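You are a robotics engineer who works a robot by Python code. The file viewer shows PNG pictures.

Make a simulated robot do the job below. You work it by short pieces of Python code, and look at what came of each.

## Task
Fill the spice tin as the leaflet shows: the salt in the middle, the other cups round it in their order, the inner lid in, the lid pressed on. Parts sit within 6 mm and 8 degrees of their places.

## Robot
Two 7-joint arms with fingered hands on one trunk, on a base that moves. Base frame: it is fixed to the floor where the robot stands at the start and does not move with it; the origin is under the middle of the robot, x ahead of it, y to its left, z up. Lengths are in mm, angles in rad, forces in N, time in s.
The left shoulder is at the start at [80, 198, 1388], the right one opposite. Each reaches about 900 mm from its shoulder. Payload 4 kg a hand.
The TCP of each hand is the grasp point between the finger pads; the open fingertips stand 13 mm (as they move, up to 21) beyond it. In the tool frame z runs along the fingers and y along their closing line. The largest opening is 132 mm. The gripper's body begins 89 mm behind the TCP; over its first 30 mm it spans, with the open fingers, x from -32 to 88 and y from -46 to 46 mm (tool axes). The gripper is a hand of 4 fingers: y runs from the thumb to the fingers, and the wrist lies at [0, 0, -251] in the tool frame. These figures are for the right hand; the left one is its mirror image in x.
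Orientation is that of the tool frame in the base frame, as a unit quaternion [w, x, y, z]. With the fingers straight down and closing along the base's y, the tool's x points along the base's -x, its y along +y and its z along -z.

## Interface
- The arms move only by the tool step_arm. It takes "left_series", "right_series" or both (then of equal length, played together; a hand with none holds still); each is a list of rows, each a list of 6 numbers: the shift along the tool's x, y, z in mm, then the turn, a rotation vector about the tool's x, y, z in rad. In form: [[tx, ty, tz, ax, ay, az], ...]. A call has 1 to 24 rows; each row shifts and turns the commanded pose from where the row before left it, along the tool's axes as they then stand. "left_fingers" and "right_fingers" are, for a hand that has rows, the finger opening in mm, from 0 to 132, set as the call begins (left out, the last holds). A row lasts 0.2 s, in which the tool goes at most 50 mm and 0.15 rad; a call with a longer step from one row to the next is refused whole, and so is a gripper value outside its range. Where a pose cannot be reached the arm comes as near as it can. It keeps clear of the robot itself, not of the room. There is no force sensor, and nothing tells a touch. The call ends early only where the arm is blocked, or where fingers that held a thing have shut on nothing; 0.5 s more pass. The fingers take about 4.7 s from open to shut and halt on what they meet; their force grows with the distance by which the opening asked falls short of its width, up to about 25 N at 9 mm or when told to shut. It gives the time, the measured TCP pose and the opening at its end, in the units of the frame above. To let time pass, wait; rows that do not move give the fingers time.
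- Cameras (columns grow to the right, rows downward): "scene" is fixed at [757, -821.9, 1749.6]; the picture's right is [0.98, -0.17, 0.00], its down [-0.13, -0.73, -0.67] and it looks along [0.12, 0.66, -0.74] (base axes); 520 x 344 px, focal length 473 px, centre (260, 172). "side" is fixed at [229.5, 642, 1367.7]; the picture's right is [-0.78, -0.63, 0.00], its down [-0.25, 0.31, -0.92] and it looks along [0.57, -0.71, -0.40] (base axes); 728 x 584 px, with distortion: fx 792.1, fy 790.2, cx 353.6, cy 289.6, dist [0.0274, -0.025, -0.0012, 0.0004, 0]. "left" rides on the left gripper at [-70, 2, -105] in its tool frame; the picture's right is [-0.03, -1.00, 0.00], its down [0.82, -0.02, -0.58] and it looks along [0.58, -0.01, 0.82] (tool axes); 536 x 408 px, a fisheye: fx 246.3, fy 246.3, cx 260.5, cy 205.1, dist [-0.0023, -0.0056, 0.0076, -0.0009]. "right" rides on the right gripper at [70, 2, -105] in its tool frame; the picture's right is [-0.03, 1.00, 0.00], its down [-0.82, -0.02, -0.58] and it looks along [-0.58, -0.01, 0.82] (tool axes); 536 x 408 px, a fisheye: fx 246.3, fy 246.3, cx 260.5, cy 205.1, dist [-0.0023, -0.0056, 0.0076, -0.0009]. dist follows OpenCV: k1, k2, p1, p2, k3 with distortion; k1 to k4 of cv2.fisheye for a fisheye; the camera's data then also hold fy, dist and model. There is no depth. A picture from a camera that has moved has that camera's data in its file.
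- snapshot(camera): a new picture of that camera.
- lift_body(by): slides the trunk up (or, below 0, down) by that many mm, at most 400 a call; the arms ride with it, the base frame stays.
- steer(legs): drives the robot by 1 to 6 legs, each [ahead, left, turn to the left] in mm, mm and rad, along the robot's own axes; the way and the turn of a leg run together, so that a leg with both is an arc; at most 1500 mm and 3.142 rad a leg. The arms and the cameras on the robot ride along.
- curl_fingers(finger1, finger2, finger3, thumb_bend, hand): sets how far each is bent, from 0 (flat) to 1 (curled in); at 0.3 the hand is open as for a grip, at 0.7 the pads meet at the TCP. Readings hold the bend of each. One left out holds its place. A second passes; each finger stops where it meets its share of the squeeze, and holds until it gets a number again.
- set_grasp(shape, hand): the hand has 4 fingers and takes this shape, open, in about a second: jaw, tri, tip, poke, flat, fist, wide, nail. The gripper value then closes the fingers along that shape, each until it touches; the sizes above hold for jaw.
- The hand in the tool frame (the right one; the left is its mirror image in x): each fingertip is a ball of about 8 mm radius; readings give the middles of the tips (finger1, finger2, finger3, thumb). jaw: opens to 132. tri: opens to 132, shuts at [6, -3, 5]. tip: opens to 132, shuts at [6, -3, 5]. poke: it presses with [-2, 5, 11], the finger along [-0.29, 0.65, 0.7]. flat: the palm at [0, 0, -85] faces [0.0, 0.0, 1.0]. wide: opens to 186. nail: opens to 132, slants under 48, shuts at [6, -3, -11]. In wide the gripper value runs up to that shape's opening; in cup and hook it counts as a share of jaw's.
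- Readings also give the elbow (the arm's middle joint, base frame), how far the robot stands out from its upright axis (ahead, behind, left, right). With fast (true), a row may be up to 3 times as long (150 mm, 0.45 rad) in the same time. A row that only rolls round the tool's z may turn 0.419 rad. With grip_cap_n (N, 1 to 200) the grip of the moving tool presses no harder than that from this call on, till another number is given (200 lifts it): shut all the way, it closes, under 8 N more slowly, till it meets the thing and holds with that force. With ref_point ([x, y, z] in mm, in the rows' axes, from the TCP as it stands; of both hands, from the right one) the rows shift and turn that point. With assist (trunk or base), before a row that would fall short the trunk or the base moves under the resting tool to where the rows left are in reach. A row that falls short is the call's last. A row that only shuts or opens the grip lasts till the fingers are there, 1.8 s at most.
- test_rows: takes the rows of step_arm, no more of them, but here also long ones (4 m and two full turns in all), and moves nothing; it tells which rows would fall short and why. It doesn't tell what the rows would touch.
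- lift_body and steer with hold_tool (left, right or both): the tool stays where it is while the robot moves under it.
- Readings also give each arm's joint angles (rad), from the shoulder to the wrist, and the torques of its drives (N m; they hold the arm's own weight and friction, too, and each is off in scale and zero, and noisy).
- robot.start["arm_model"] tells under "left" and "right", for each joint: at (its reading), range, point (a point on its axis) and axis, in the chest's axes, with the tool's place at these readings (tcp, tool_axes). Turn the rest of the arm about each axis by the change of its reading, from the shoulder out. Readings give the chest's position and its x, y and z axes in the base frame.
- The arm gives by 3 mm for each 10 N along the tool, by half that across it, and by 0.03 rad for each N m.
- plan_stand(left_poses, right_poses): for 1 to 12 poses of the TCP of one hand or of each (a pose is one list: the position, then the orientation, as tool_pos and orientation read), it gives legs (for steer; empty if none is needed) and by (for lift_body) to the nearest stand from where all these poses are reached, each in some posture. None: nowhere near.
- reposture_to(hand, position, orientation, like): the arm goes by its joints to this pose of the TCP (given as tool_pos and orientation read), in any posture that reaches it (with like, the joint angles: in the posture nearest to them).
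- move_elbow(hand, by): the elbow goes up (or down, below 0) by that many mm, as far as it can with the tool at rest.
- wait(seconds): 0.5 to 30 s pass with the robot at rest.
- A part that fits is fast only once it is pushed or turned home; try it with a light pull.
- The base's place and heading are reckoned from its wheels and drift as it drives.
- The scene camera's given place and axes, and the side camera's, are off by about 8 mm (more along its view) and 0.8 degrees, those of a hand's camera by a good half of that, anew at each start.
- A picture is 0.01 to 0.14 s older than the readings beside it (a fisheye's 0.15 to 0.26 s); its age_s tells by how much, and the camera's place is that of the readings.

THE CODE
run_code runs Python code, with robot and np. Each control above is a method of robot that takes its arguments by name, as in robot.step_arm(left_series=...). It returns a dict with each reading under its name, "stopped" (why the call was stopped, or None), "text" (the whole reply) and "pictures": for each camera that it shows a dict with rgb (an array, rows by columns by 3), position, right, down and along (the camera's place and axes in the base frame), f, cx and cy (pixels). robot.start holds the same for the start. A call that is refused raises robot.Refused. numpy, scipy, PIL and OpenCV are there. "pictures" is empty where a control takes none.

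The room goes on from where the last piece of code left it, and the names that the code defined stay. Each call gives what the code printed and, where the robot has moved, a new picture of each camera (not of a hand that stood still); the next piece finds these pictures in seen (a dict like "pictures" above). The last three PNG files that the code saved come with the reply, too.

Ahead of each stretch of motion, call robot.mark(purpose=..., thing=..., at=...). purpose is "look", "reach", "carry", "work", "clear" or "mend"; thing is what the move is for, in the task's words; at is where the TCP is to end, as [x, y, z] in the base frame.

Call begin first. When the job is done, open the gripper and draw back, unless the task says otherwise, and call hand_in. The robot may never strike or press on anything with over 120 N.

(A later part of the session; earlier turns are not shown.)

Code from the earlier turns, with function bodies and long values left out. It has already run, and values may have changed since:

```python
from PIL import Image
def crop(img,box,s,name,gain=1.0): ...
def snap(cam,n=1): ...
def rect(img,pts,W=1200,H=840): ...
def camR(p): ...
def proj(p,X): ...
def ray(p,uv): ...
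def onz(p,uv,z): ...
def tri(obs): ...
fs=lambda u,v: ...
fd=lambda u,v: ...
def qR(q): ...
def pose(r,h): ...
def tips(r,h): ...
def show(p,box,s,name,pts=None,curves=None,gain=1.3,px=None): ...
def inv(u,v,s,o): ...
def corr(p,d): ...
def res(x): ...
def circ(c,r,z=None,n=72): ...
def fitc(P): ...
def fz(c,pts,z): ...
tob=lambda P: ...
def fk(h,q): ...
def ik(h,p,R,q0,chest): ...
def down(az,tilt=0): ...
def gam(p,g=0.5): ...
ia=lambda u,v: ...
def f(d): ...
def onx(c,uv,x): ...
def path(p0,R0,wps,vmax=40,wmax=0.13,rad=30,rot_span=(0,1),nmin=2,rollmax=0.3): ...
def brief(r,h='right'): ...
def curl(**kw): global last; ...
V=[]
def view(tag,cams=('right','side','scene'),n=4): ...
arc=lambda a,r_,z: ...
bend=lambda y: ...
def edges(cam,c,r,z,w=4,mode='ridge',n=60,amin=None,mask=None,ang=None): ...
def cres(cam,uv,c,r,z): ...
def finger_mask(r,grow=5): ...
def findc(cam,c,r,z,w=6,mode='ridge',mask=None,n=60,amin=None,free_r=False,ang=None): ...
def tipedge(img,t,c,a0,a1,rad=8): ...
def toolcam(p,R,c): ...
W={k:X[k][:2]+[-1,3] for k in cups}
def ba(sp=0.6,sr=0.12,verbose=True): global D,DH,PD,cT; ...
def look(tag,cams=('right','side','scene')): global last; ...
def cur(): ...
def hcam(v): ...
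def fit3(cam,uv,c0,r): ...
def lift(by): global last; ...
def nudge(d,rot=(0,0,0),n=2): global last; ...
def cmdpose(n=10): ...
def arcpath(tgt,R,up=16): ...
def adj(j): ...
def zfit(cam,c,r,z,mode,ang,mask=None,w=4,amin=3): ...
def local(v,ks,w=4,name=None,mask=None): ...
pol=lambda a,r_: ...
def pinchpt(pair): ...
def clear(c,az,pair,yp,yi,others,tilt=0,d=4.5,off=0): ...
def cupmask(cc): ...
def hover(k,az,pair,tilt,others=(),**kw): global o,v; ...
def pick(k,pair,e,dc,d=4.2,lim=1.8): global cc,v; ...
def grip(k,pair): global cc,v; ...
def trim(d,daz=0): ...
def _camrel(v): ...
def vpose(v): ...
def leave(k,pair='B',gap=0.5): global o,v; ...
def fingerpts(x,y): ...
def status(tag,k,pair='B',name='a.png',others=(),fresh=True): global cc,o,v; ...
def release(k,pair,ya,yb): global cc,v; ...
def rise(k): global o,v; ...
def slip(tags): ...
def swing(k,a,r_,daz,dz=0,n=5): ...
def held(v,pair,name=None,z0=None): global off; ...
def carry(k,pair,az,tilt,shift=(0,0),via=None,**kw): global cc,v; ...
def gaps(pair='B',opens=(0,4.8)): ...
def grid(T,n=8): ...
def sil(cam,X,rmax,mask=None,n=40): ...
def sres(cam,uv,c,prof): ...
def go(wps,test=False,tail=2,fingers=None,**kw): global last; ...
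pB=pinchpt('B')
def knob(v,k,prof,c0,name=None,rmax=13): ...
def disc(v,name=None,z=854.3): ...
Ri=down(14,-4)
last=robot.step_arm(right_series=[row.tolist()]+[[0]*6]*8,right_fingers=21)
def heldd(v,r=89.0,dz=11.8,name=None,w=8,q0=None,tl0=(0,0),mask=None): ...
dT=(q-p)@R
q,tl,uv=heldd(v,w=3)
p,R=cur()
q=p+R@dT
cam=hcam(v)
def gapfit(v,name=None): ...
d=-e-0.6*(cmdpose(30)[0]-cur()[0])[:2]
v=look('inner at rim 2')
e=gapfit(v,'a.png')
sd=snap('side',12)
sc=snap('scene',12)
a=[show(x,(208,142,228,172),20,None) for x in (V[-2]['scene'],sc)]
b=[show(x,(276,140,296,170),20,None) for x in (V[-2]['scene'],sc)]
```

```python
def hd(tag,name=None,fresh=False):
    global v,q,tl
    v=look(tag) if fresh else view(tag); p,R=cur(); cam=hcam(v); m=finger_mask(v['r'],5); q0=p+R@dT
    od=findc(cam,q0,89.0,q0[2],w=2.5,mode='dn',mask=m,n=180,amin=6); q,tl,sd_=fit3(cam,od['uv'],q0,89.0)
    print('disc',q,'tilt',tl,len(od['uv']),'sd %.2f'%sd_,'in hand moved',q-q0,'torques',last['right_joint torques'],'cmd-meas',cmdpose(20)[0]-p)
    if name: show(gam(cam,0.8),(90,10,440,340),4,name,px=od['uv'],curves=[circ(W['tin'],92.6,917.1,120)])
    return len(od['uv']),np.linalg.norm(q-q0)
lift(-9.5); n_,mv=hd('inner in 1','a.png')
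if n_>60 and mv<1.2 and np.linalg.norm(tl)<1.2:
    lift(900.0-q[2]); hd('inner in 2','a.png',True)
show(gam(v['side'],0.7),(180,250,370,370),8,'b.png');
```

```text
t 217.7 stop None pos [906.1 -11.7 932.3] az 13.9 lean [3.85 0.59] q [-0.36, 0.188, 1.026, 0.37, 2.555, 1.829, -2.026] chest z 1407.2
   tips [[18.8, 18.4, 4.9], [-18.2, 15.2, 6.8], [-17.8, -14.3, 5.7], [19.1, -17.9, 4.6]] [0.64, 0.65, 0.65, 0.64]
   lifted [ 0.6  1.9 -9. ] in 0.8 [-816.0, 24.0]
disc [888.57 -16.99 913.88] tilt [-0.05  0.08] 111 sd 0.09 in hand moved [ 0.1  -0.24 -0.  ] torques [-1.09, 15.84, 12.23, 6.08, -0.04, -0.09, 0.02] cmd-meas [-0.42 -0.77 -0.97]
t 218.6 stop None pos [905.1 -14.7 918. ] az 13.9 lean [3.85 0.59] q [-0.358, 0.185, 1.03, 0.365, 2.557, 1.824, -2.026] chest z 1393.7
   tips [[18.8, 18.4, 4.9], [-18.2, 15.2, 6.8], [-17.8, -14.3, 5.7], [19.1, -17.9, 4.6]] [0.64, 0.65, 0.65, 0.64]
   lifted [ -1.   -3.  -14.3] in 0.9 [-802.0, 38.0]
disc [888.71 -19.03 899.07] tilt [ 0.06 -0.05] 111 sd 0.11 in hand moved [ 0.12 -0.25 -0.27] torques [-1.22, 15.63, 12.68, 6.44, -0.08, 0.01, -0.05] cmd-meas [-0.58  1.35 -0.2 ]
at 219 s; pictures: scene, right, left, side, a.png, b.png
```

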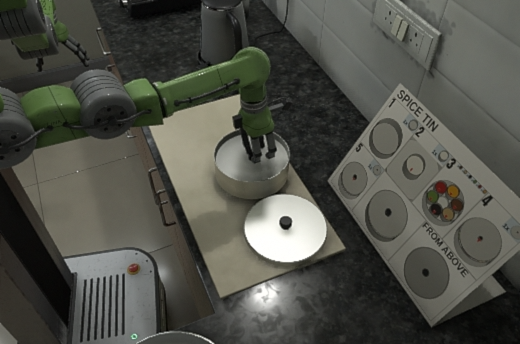

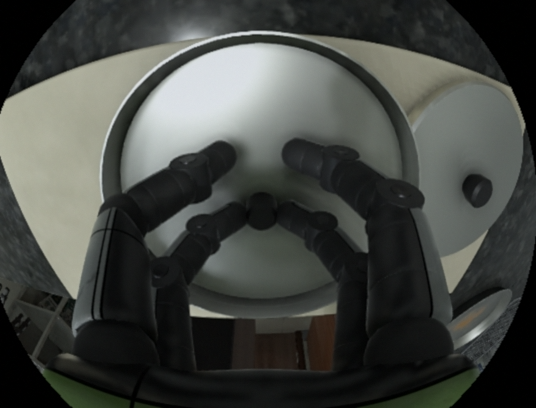

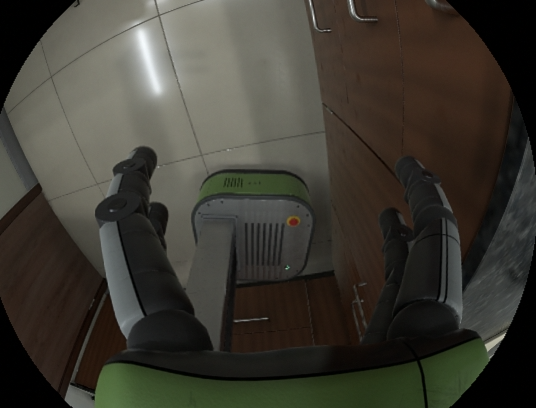

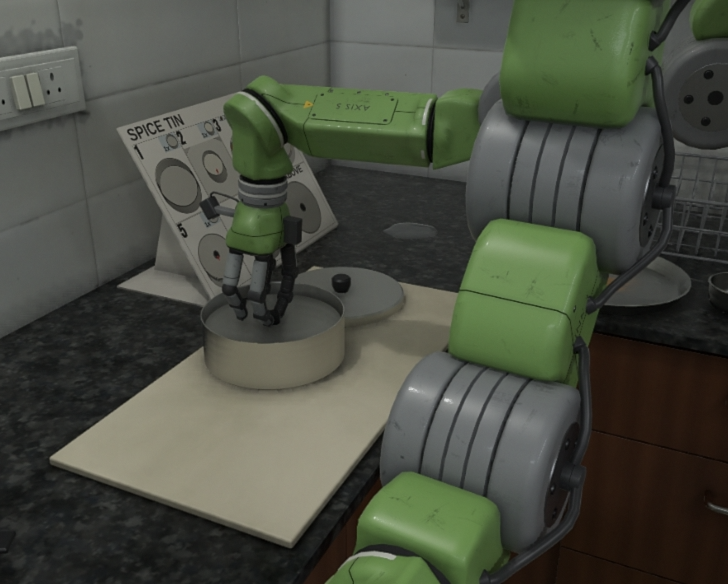

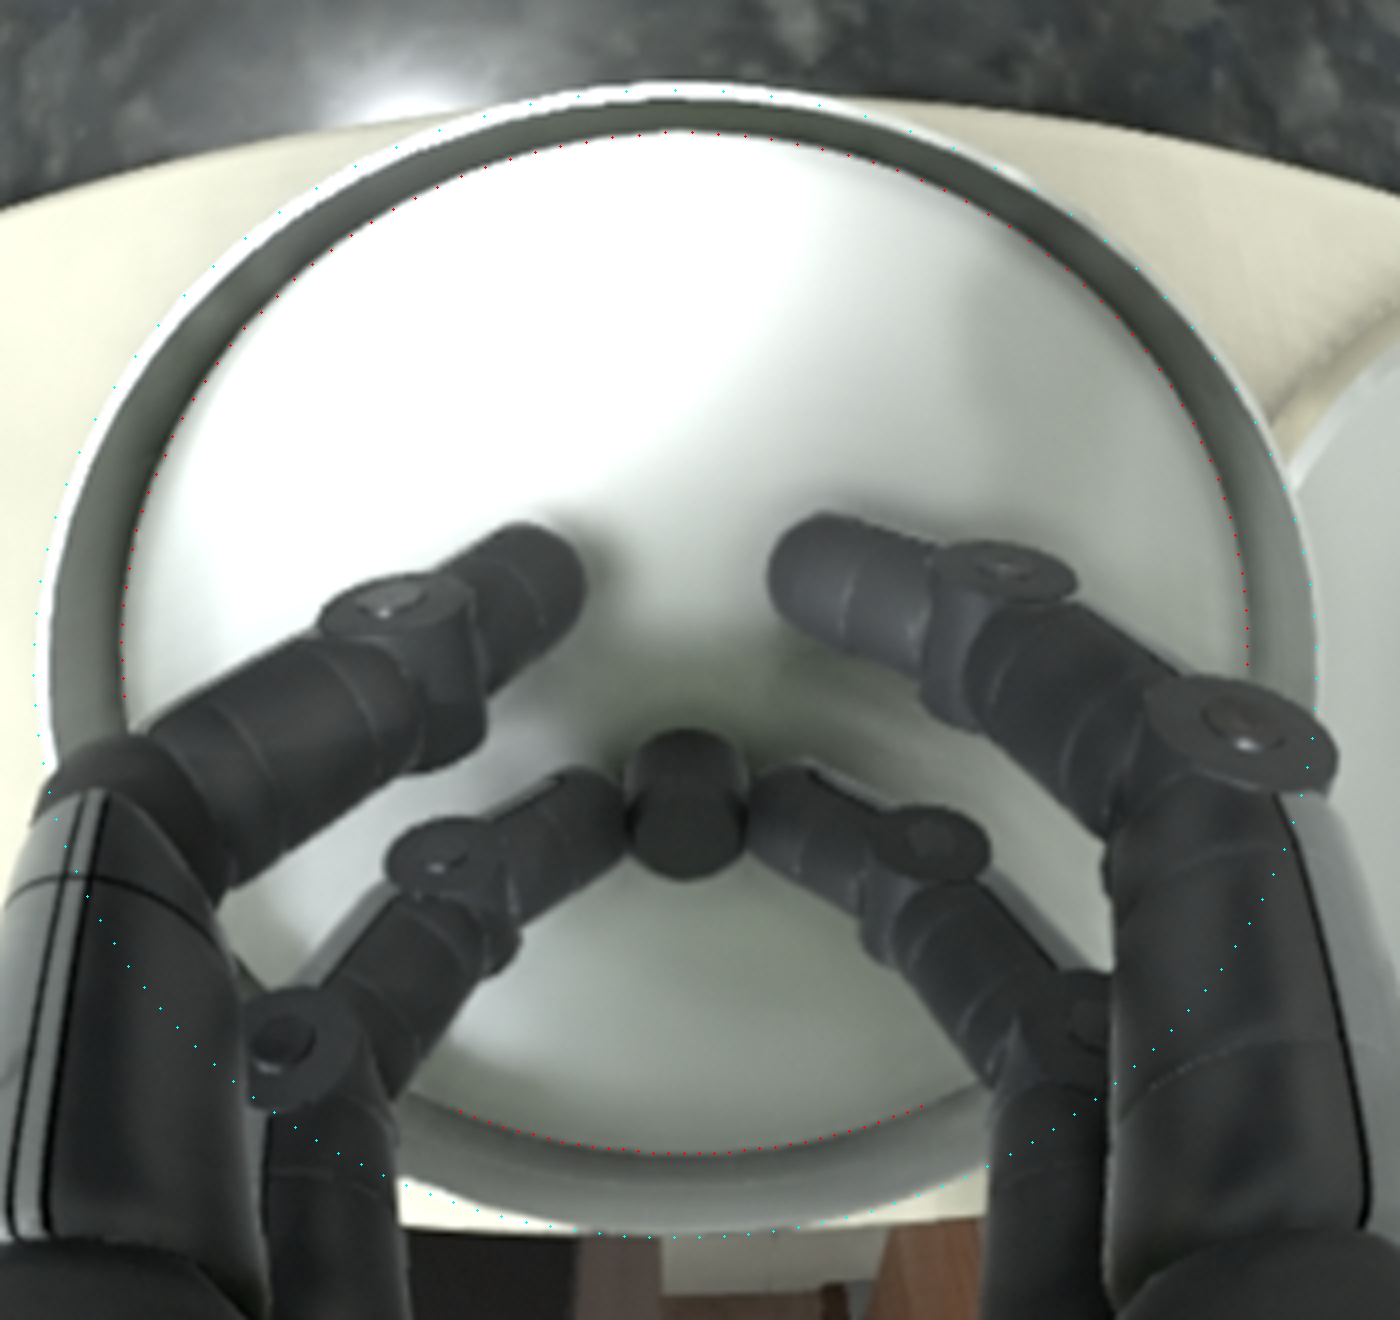

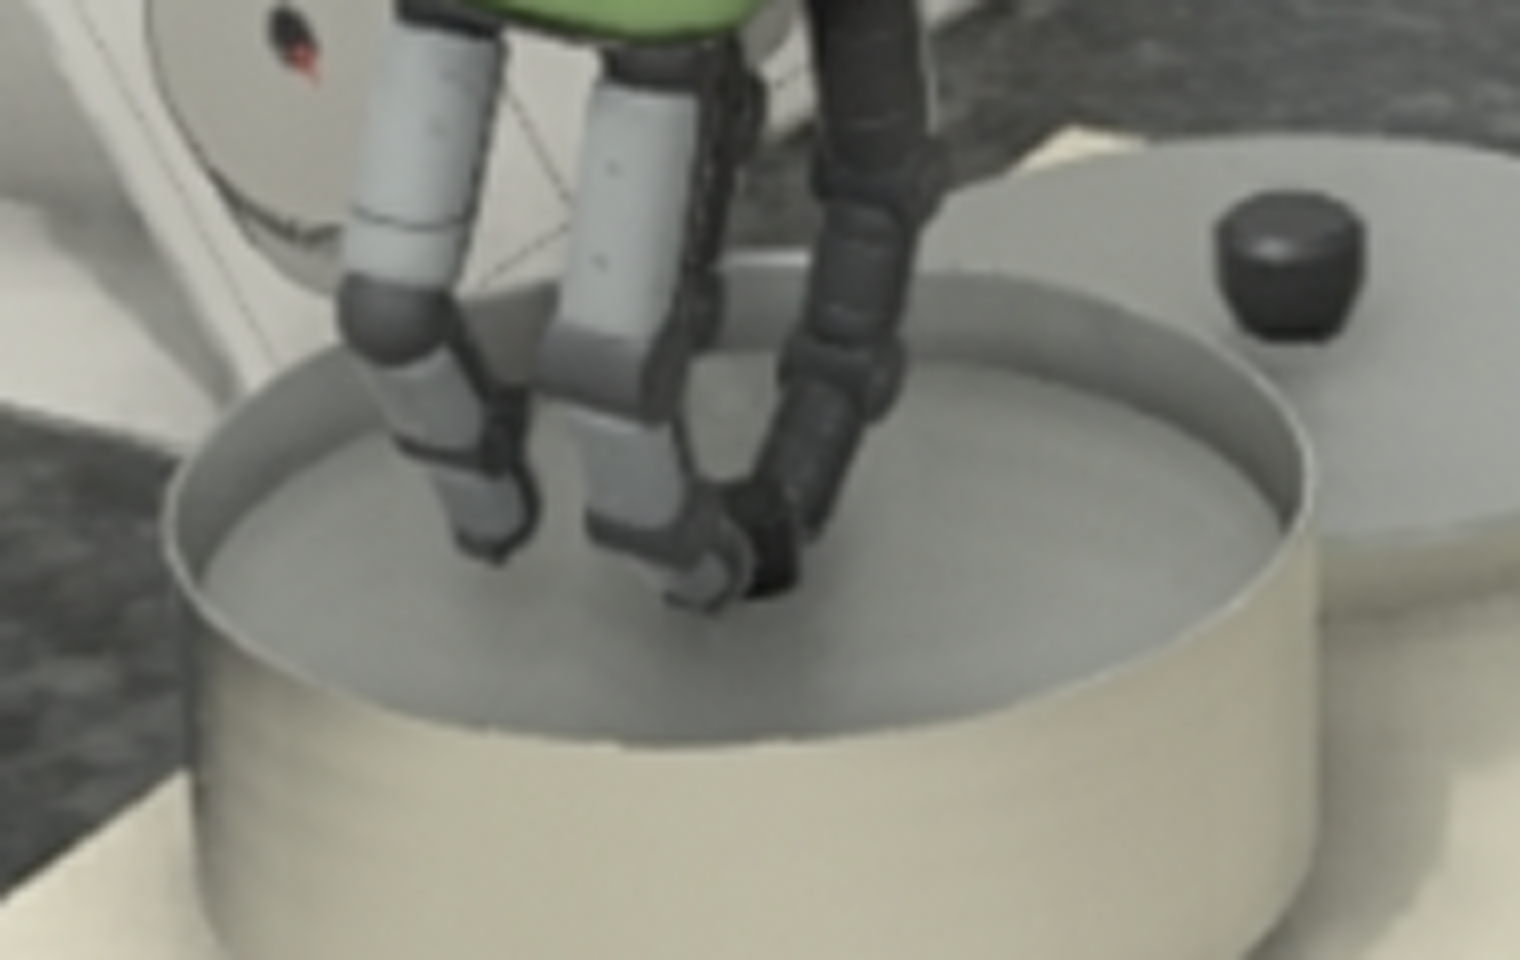

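```python
o=local(v,['tin'],w=3); print('disc top below rim',o['tin']['z']-q[2])
assert 17.3<o['tin']['z']-q[2]<20.5
p,R=cur(); robot.mark(purpose='clear',thing='inner lid',at=(p+[0,0,34]).tolist())
last=robot.step_arm(right_series=[[0]*6]*2,right_fingers=27); brief(last)
f=last['right_fingertips']; assert f[1][1]-f[2][1]>37
lift(last['trunk travel left (down, up)'][1]-4)
v=look('above inner'); cam=hcam(v); o=local(v,['tin'],w=3); od=findc(cam,W['tin'],89.0,898,w=3,mode='dn',mask=finger_mask(v['r'],5),n=180,amin=6); q,tl,sd_=fit3(cam,od['uv'],np.r_[od['c'],898],89.0); print('inner lid',q,tl,sd_,len(od['uv']),'rel',q-np.r_[o['tin']['c'],o['tin']['z']])
show(gam(cam,0.8),(90,10,440,340),4,'a.png',px=list(od['uv'])+list(o['tin']['uv']));
```

```text
dz -0.41
tin [887.52 -18.64] d [ 0.02 -1.34] tool [-18.42  -0.31  -0.39] z3 916.7 98 0.36 
disc top below rim 17.66711780900721
t 220.5 stop None pos [904.9 -14.4 917.7] az 13.9 lean [3.85 0.59] q [-0.358, 0.187, 1.026, 0.363, 2.559, 1.824, -2.025] chest z 1393.7
   tips [[18.4, 22.7, 5.8], [-17.5, 21.4, 4.9], [-18.4, -21.4, 5.3], [18.4, -20.9, 4.8]] [0.61, 0.62, 0.61, 0.62]
t 221.6 stop None pos [905.1 -13.7 951.6] az 13.9 lean [3.84 0.7 ] q [-0.358, 0.192, 1.019, 0.368, 2.557, 1.826, -2.026] chest z 1426.7
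   tips [[18.4, 22.7, 5.8], [-17.5, 21.4, 4.9], [-18.4, -21.4, 5.3], [18.4, -20.9, 4.8]] [0.61, 0.62, 0.61, 0.62]
   lifted [ 0.2  0.7 33.9] in 1.1 [-836.0, 4.0]
dz 0.32
tin [886.65 -17.5 ] d [-0.85 -0.2 ] tool [-20.84  -0.38  33.46] z3 917.5 92 0.3 
inner lid [887.75 -18.03 899.79] [ 0.25 -0.44] 0.06676404714507359 72 rel [  1.11  -0.53 -17.67]
at 222 s; pictures: scene, right, left, side, a.png
```

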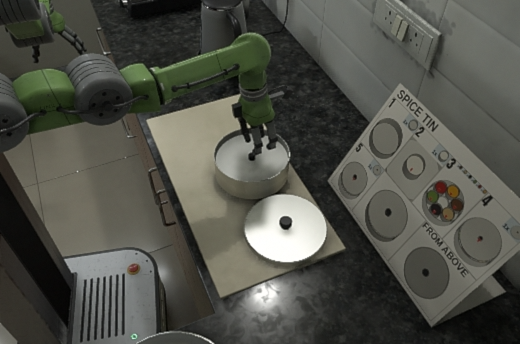

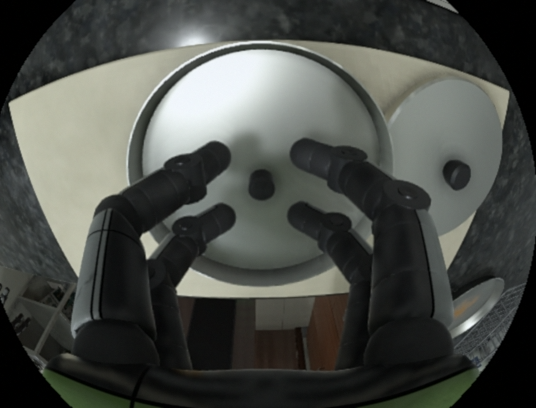

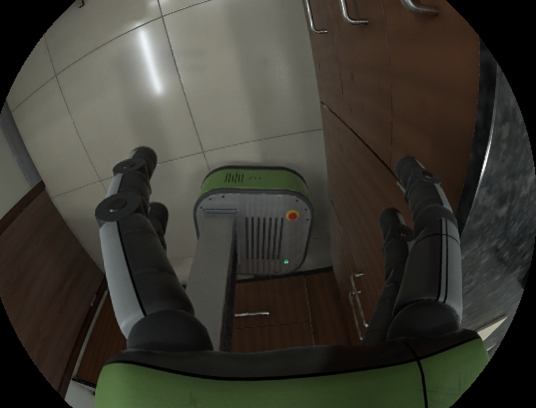

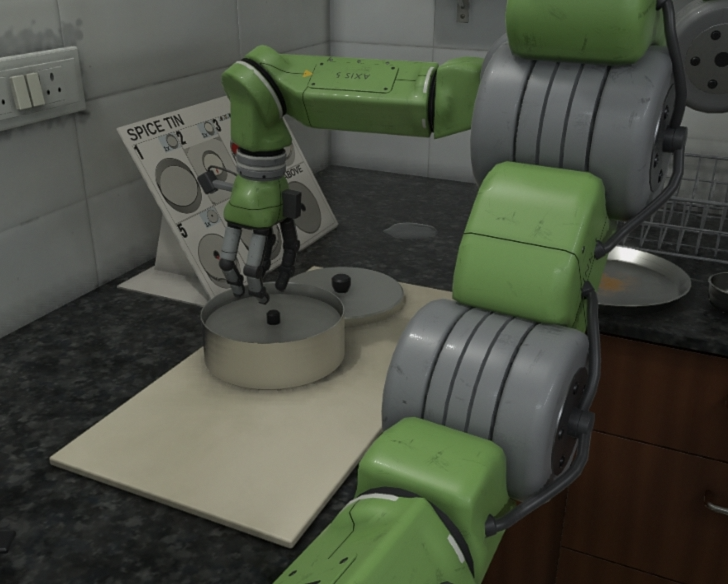

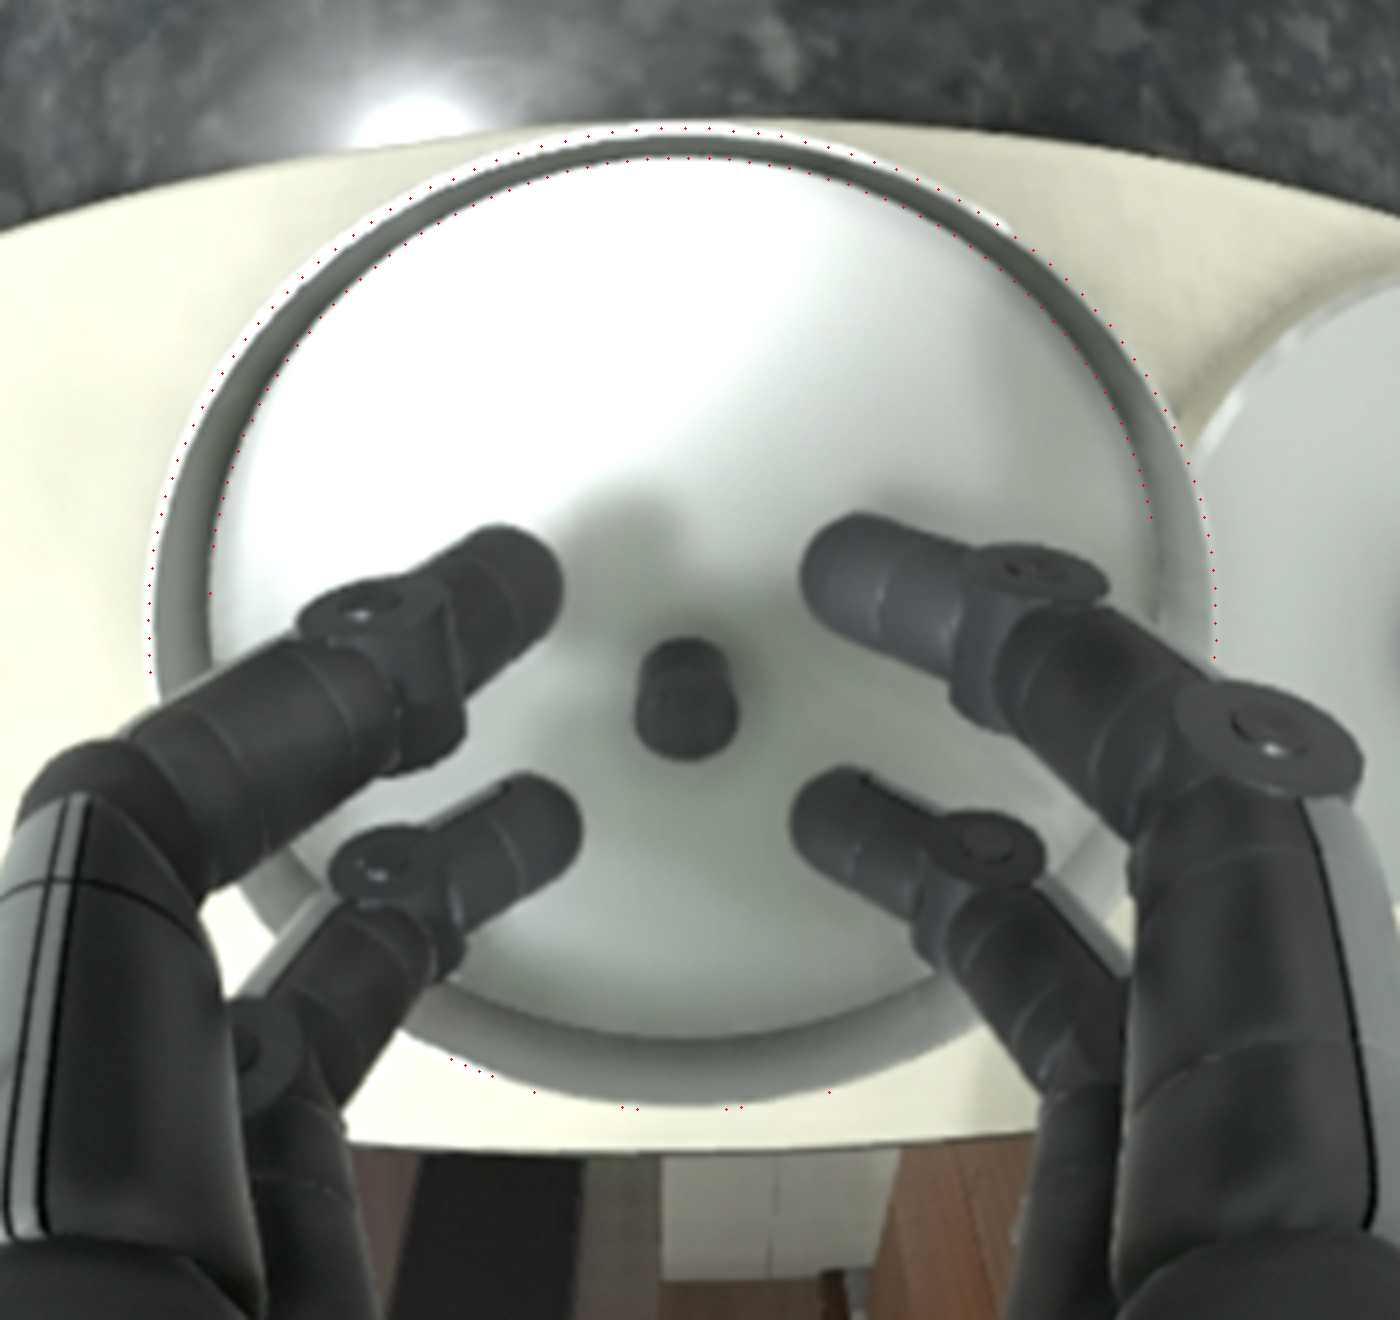

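```python
VT=v; W['tin']=np.array([887.2,-17.8])
over=np.r_[W['lid'],962]-Ri@pB
robot.mark(purpose='reach',thing='lid',at=(np.r_[W['lid'],880]-Ri@pB).tolist())
p=cur()[0]
go([(p+(over-p)*[0.15,0.15,0]+[0,0,15],None),(over,Ri)],fingers=46,vmax=26,tail=3)
v=look('over lid'); cam=hcam(v)
PL=[(10.34,865.9),(14.42,875.4),(14.42,885.8),(12.42,887.8)]
kc,uv,sd_=knob(v,'lid',PL,W['lid'],rmax=19); p,R=cur(); print('knob',kc,len(uv),sd_,'pinch',p+R@pB,'cmd',cmdpose(20)[0]+R@pB)
show(gam(cam,0.8),(110,20,420,300),4.5,'a.png',px=uv,curves=[circ(kc,97,864,90)]);
```

```text
t 224.8 stop None pos [ 949.6 -205.3  969.6] az 14.0 lean [3.82 0.82] q [0.028, 0.248, 1.026, 0.318, 2.576, 1.845, -2.423] chest z 1426.7
   tips [[18.0, 31.2, 4.5], [-17.7, 30.6, 5.2], [-18.0, -31.9, 6.1], [17.9, -31.0, 4.2]] [0.56, 0.56, 0.56, 0.56]
   rows 13 err [0.19 0.3  1.36]
knob [ 932.04 -209.71] 36 0.4327413223602697 pinch [ 931.89 -209.57  963.29] cmd [ 932.59 -210.32  961.24]
at 225 s; pictures: scene, right, side, a.png
```

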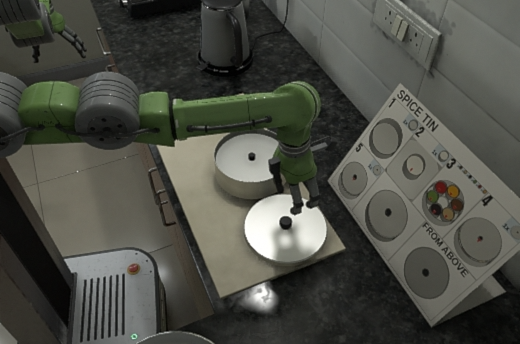

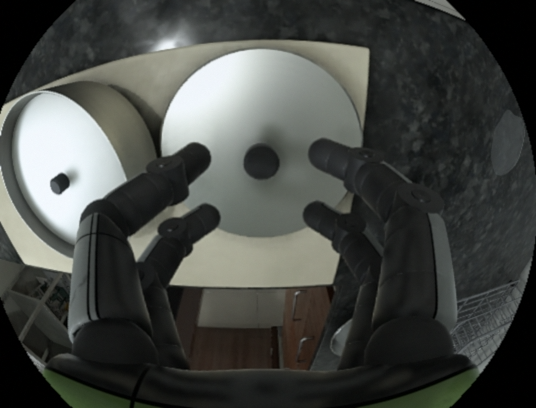

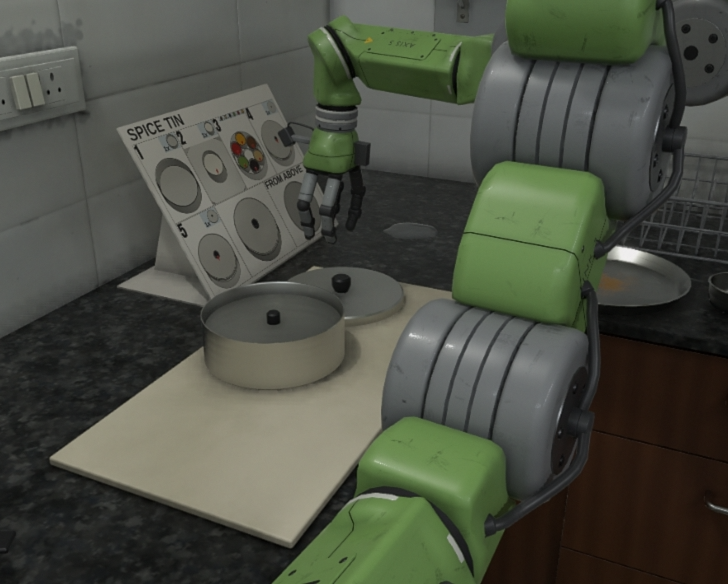

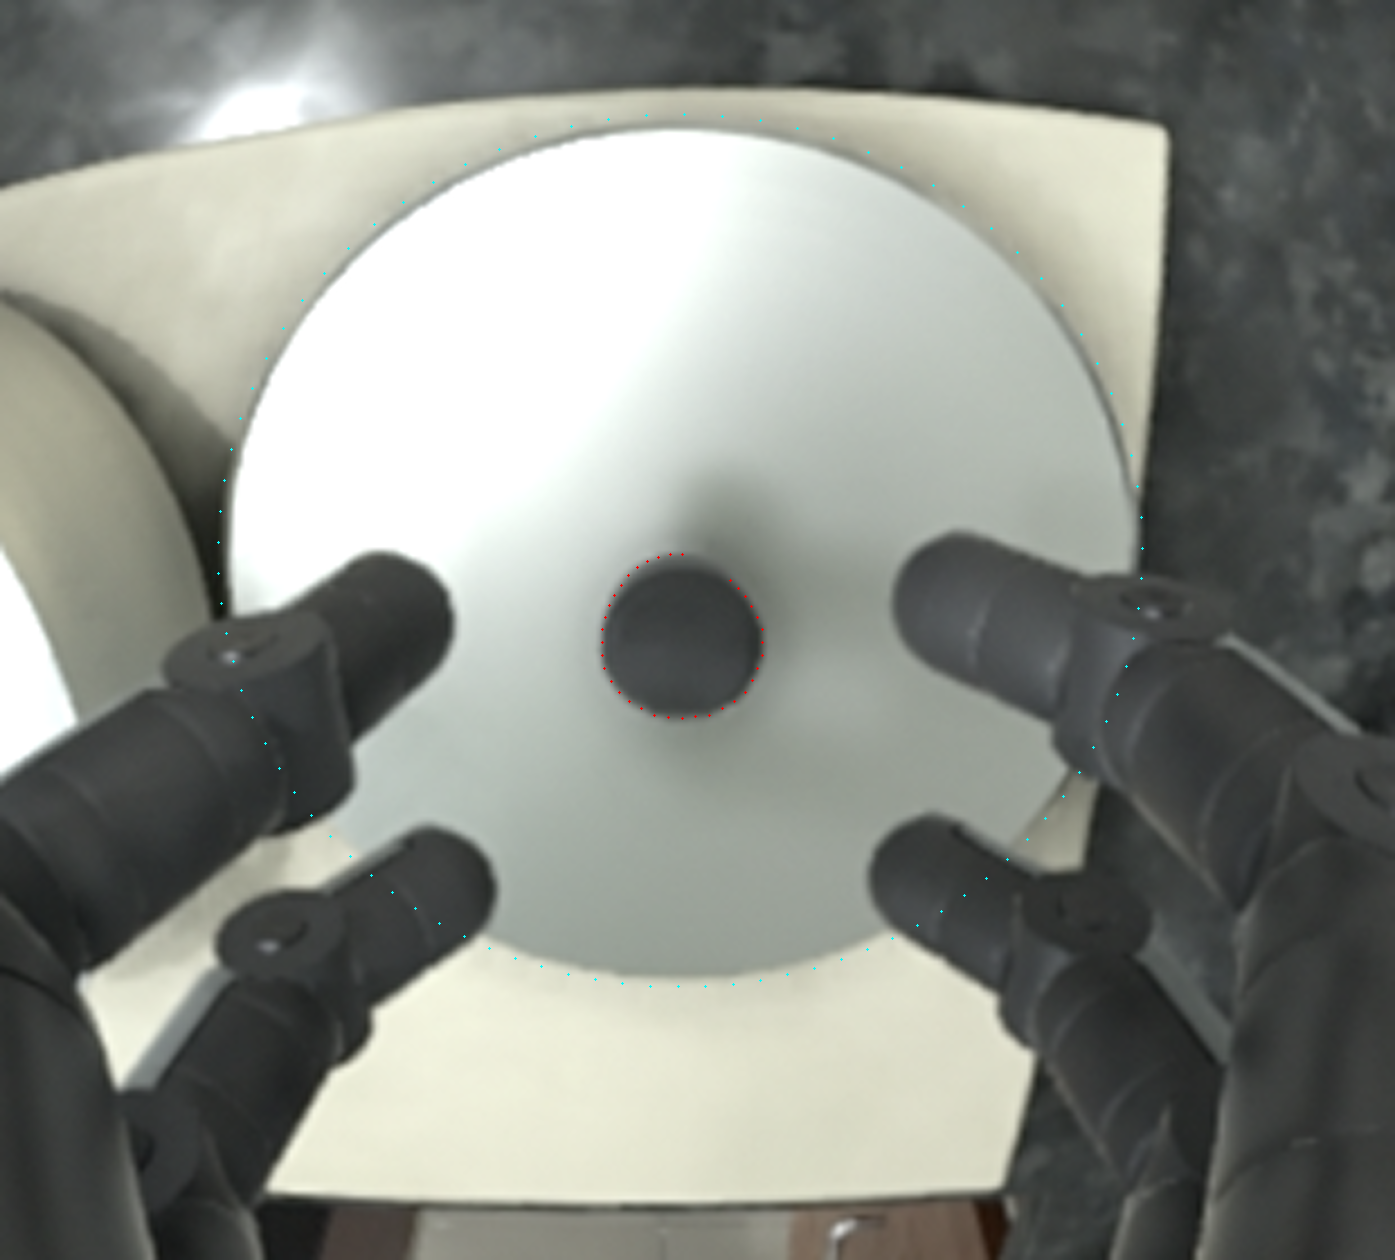

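```python
VO=v; W['lid']=kc.copy()
lift(-82)
v=look('at lid'); cam=hcam(v); kc,uv,sd_=knob(v,'lid',PL,W['lid'],rmax=19); p,R=cur(); print('knob',kc,len(uv),sd_,'pinch',p+R@pB,'cmd',cmdpose(20)[0]+R@pB,last['right_joint torques'])
E=[]
for vv in (VO,v):
    c_=hcam(vv); o_=findc(c_,kc,93.5,866,w=4,mode='abs',mask=finger_mask(vv['r'],6),n=180,free_r=True); E.append((c_,o_['uv'])); print(o_['c'],o_['r'],len(o_['uv']),o_['rms'])
show(gam(cam,0.8),(90,10,440,340),4,'a.png',px=list(uv)+list(o_['uv'])); show(gam(v['side'],0.7),(280,220,420,330),9,'b.png');
```

```text
t 226.9 stop None pos [ 949.7 -206.8  887.6] az 13.9 lean [3.7  0.91] q [0.028, 0.246, 1.038, 0.298, 2.581, 1.833, -2.417] chest z 1346.0
   tips [[18.0, 31.2, 4.5], [-17.7, 30.6, 5.2], [-18.0, -31.9, 6.1], [17.9, -31.0, 4.2]] [0.56, 0.56, 0.56, 0.56]
   lifted [  0.1  -1.6 -82. ] in 1.6 [-754.0, 86.0]
knob [ 932.75 -210.59] 22 0.9493620612883175 pinch [ 931.66 -210.51  880.73] cmd [ 932.36 -209.9   879.53] [-0.9, 15.54, 12.51, 5.98, -0.08, 0.07, -0.01]
[ 932.26 -209.57] 93.34601582679178 110 0.15254728107107482
[ 932.38 -210.25] 92.90435745241915 117 0.1720141981903235
at 227 s; pictures: scene, right, left, side, a.png, b.png
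```

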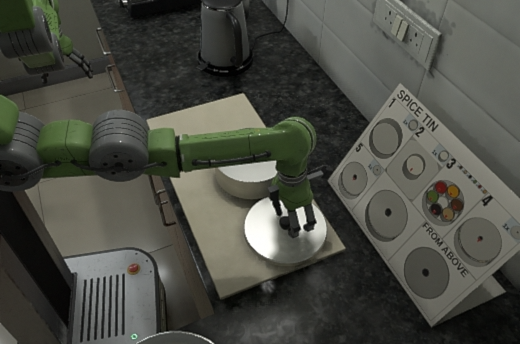

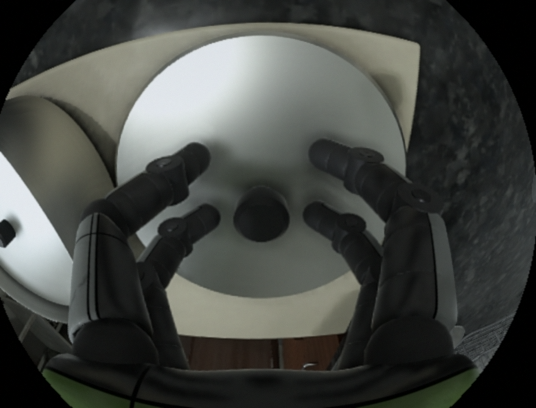

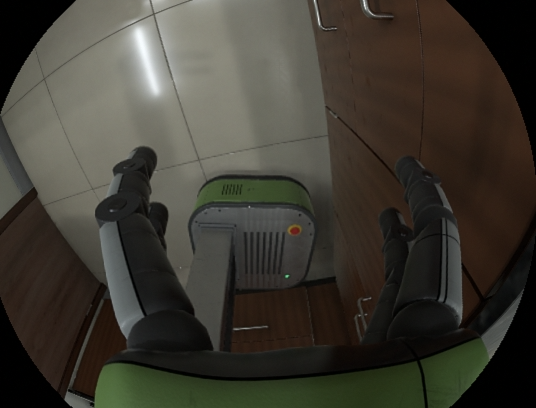

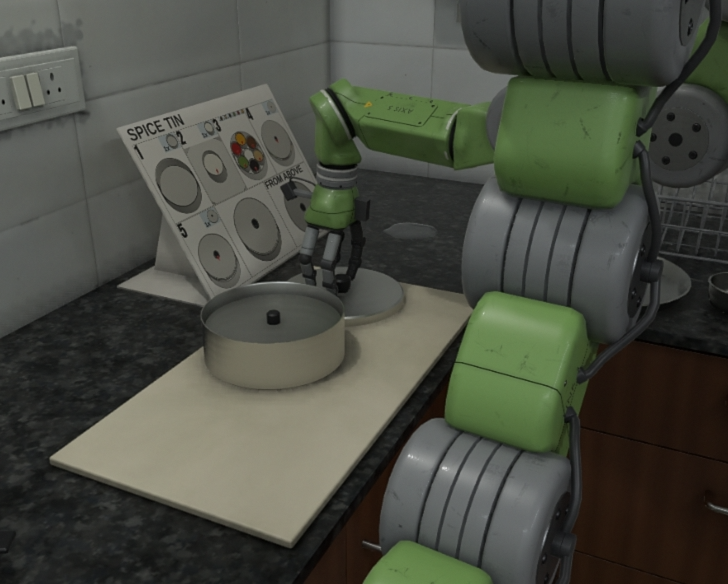

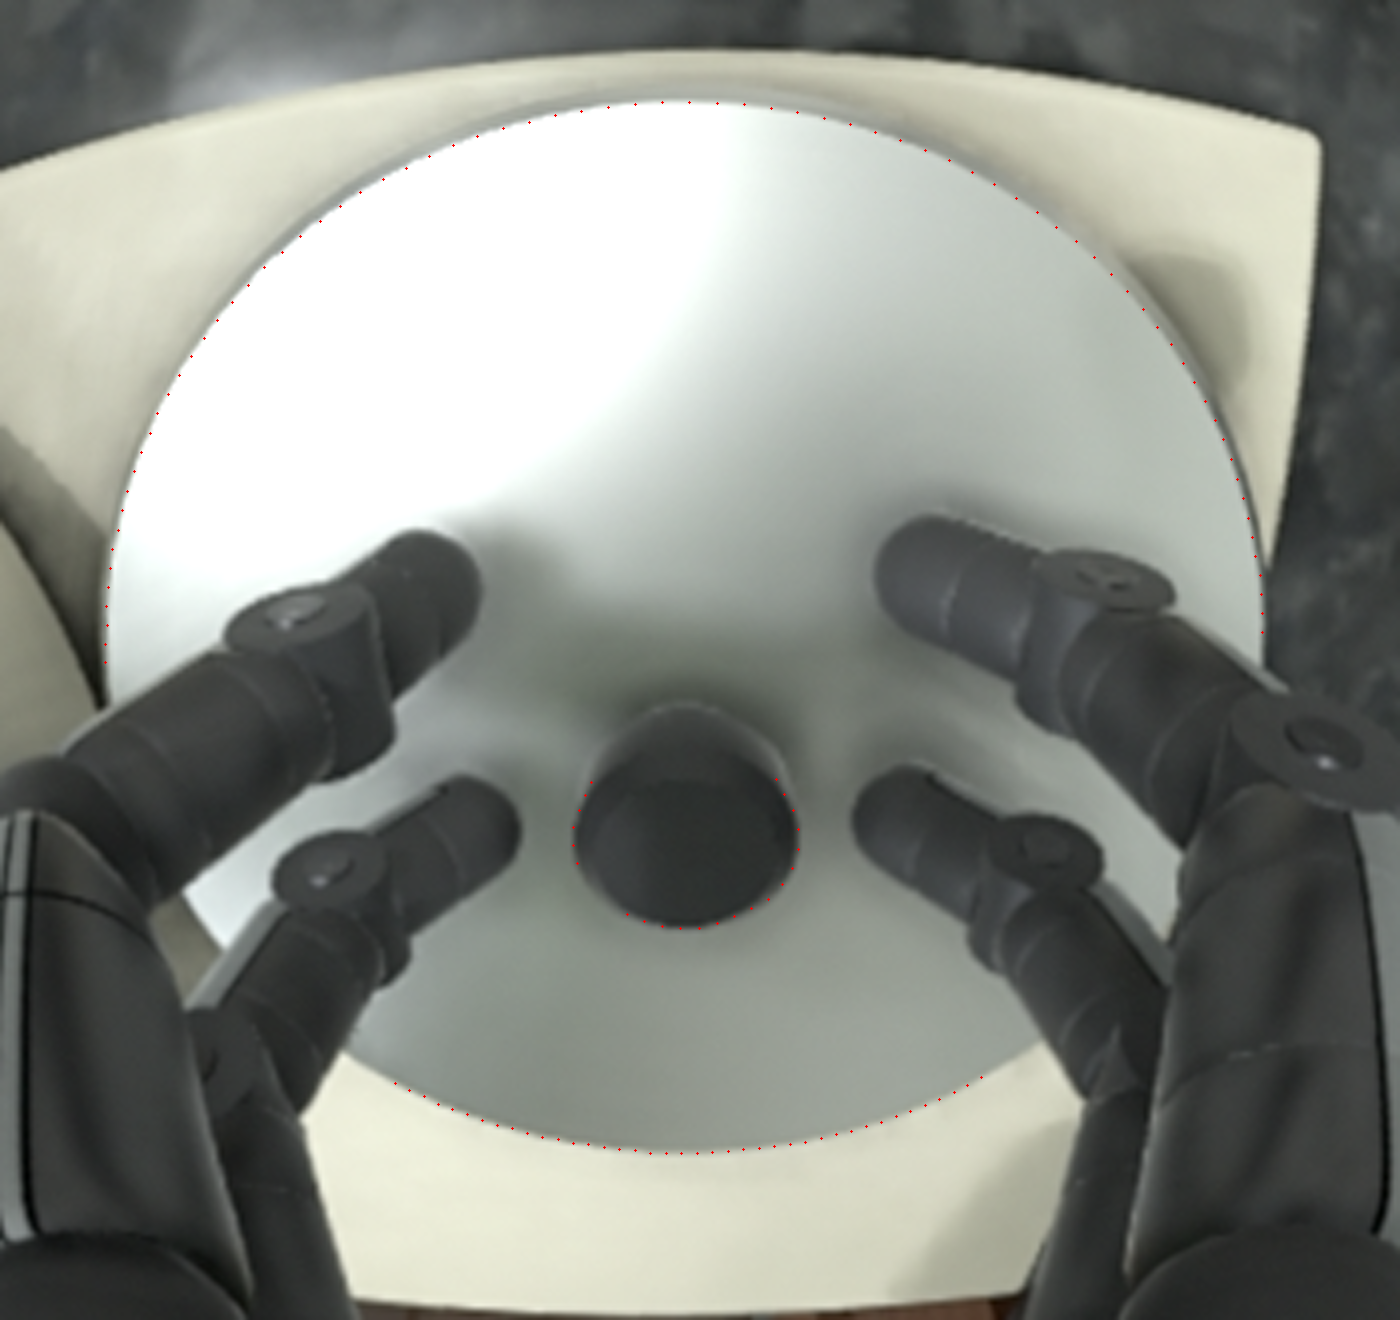

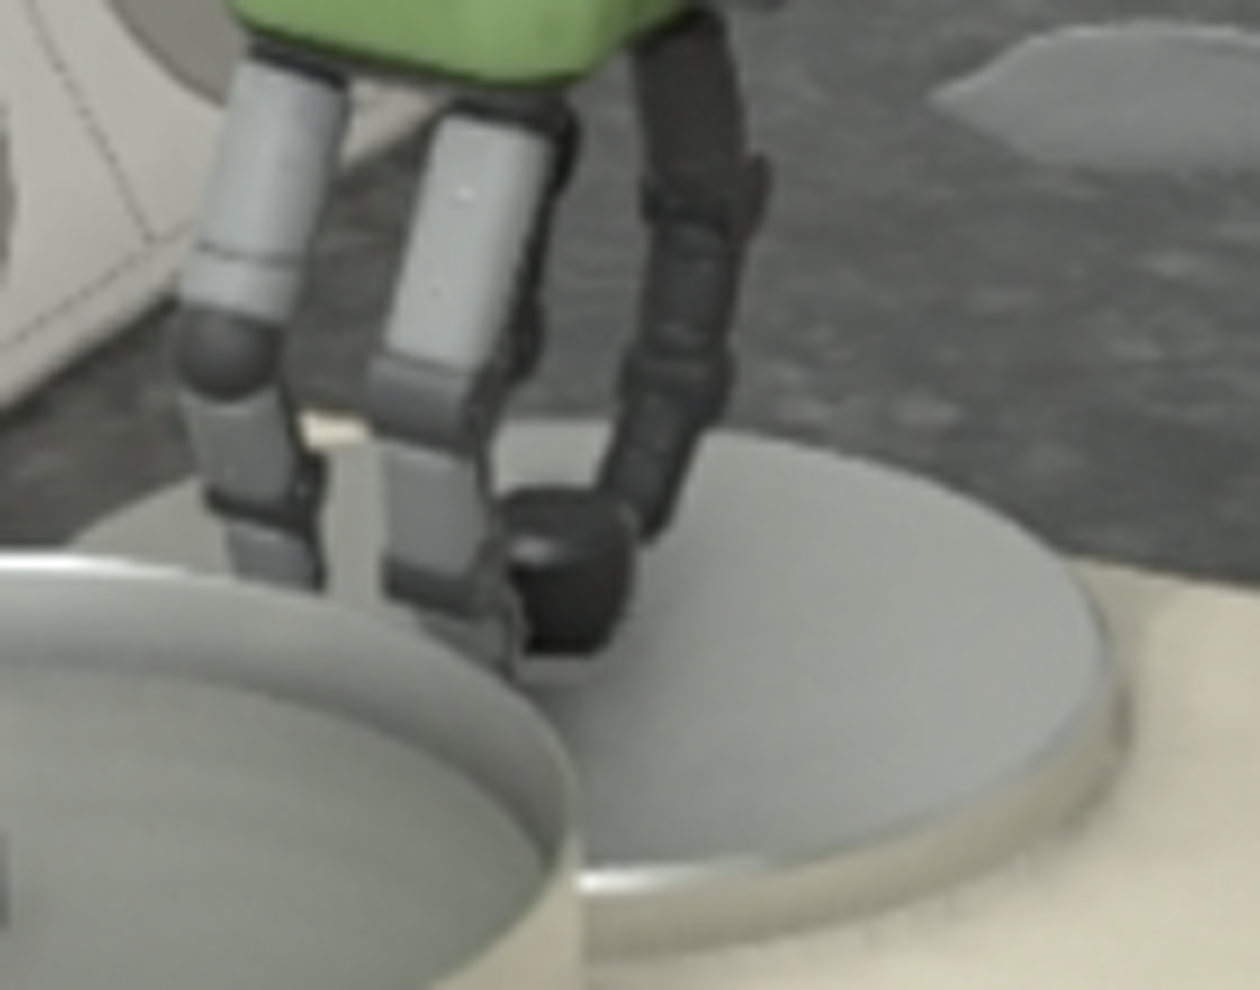

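```python
VA=v
curl(finger2=bend(9),finger3=bend(9))
f=last['right_fingertips']; assert 36<f[1][1]-f[2][1]<44 and abs(f[1][1]+f[2][1])<7
v=view('lid gripped'); q,tl,uv=heldd(v,r=93.6,dz=15.7,w=3); q00=q.copy(); tq0=np.array(last['right_joint torques'])
robot.mark(purpose='carry',thing='lid',at=(np.r_[W['tin'],935]-Ri@pB).tolist())
lift(16)
v=view('lid up a bit'); q,tl,uv=heldd(v,r=93.6,dz=15.7,w=4)
if q[2]-q00[2]>11 and np.linalg.norm(tl)<4:
    lift(last['trunk travel left (down, up)'][1]-4)
    v=look('lid lifted'); q,tl,uv=heldd(v,r=93.6,dz=15.7,w=4,name='a.png',tl0=tl); print(tq0,last['right_joint torques'])
show(gam(v['side'],0.7),(260,180,430,330),8,'b.png');
```

```text
t 229.1 stop None pos [ 949.3 -205.8  886.7] az 14.0 lean [3.82 0.82] q [0.026, 0.255, 1.03, 0.295, 2.583, 1.829, -2.416] chest z 1347.1
   tips [[18.0, 31.2, 4.5], [-18.7, 21.1, 7.6], [-17.7, -19.8, 7.8], [17.9, -31.0, 4.2]] [0.56, 0.61, 0.62, 0.56]
disc [ 932.56 -209.87  865.02] tilt [-0.41 -0.08] n 112 sd 0.11 from the pinch [  0.33   0.02 -15.64]
t 230.0 stop None pos [ 950.1 -204.5  901. ] az 13.9 lean [3.82 0.81] q [0.026, 0.251, 1.037, 0.291, 2.585, 1.827, -2.414] chest z 1361.2
   tips [[18.0, 31.2, 4.5], [-18.7, 21.1, 7.6], [-17.7, -19.8, 7.8], [17.9, -31.0, 4.2]] [0.56, 0.61, 0.62, 0.56]
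   lifted [ 0.8  1.3 14.3] in 0.9 [-770.0, 70.0]
disc [ 932.84 -209.4   879.24] tilt [-0.04  0.01] n 112 sd 0.11 from the pinch [  0.43  -0.19 -15.86]
t 231.4 stop None pos [ 949.6 -204.7  967.2] az 13.8 lean [3.83 0.81] q [0.028, 0.251, 1.04, 0.288, 2.585, 1.827, -2.414] chest z 1426.3
   tips [[18.0, 31.2, 4.5], [-18.7, 21.1, 7.6], [-17.7, -19.8, 7.8], [17.9, -31.0, 4.2]] [0.56, 0.61, 0.62, 0.56]
   lifted [-0.5 -0.2 66.2] in 1.4 [-836.0, 4.0]
disc [ 932.49 -209.63  944.86] tilt [-0.35  0.4 ] n 99 sd 0.15 from the pinch [  0.5    0.07 -15.92]
[-1.68 15.8  11.17  4.97  0.07 -0.04  0.04] [-1.48, 17.51, 12.5, 6.28, -0.06, -0.05, 0.03]
at 232 s; pictures: scene, right, left, side, a.png, b.png
```

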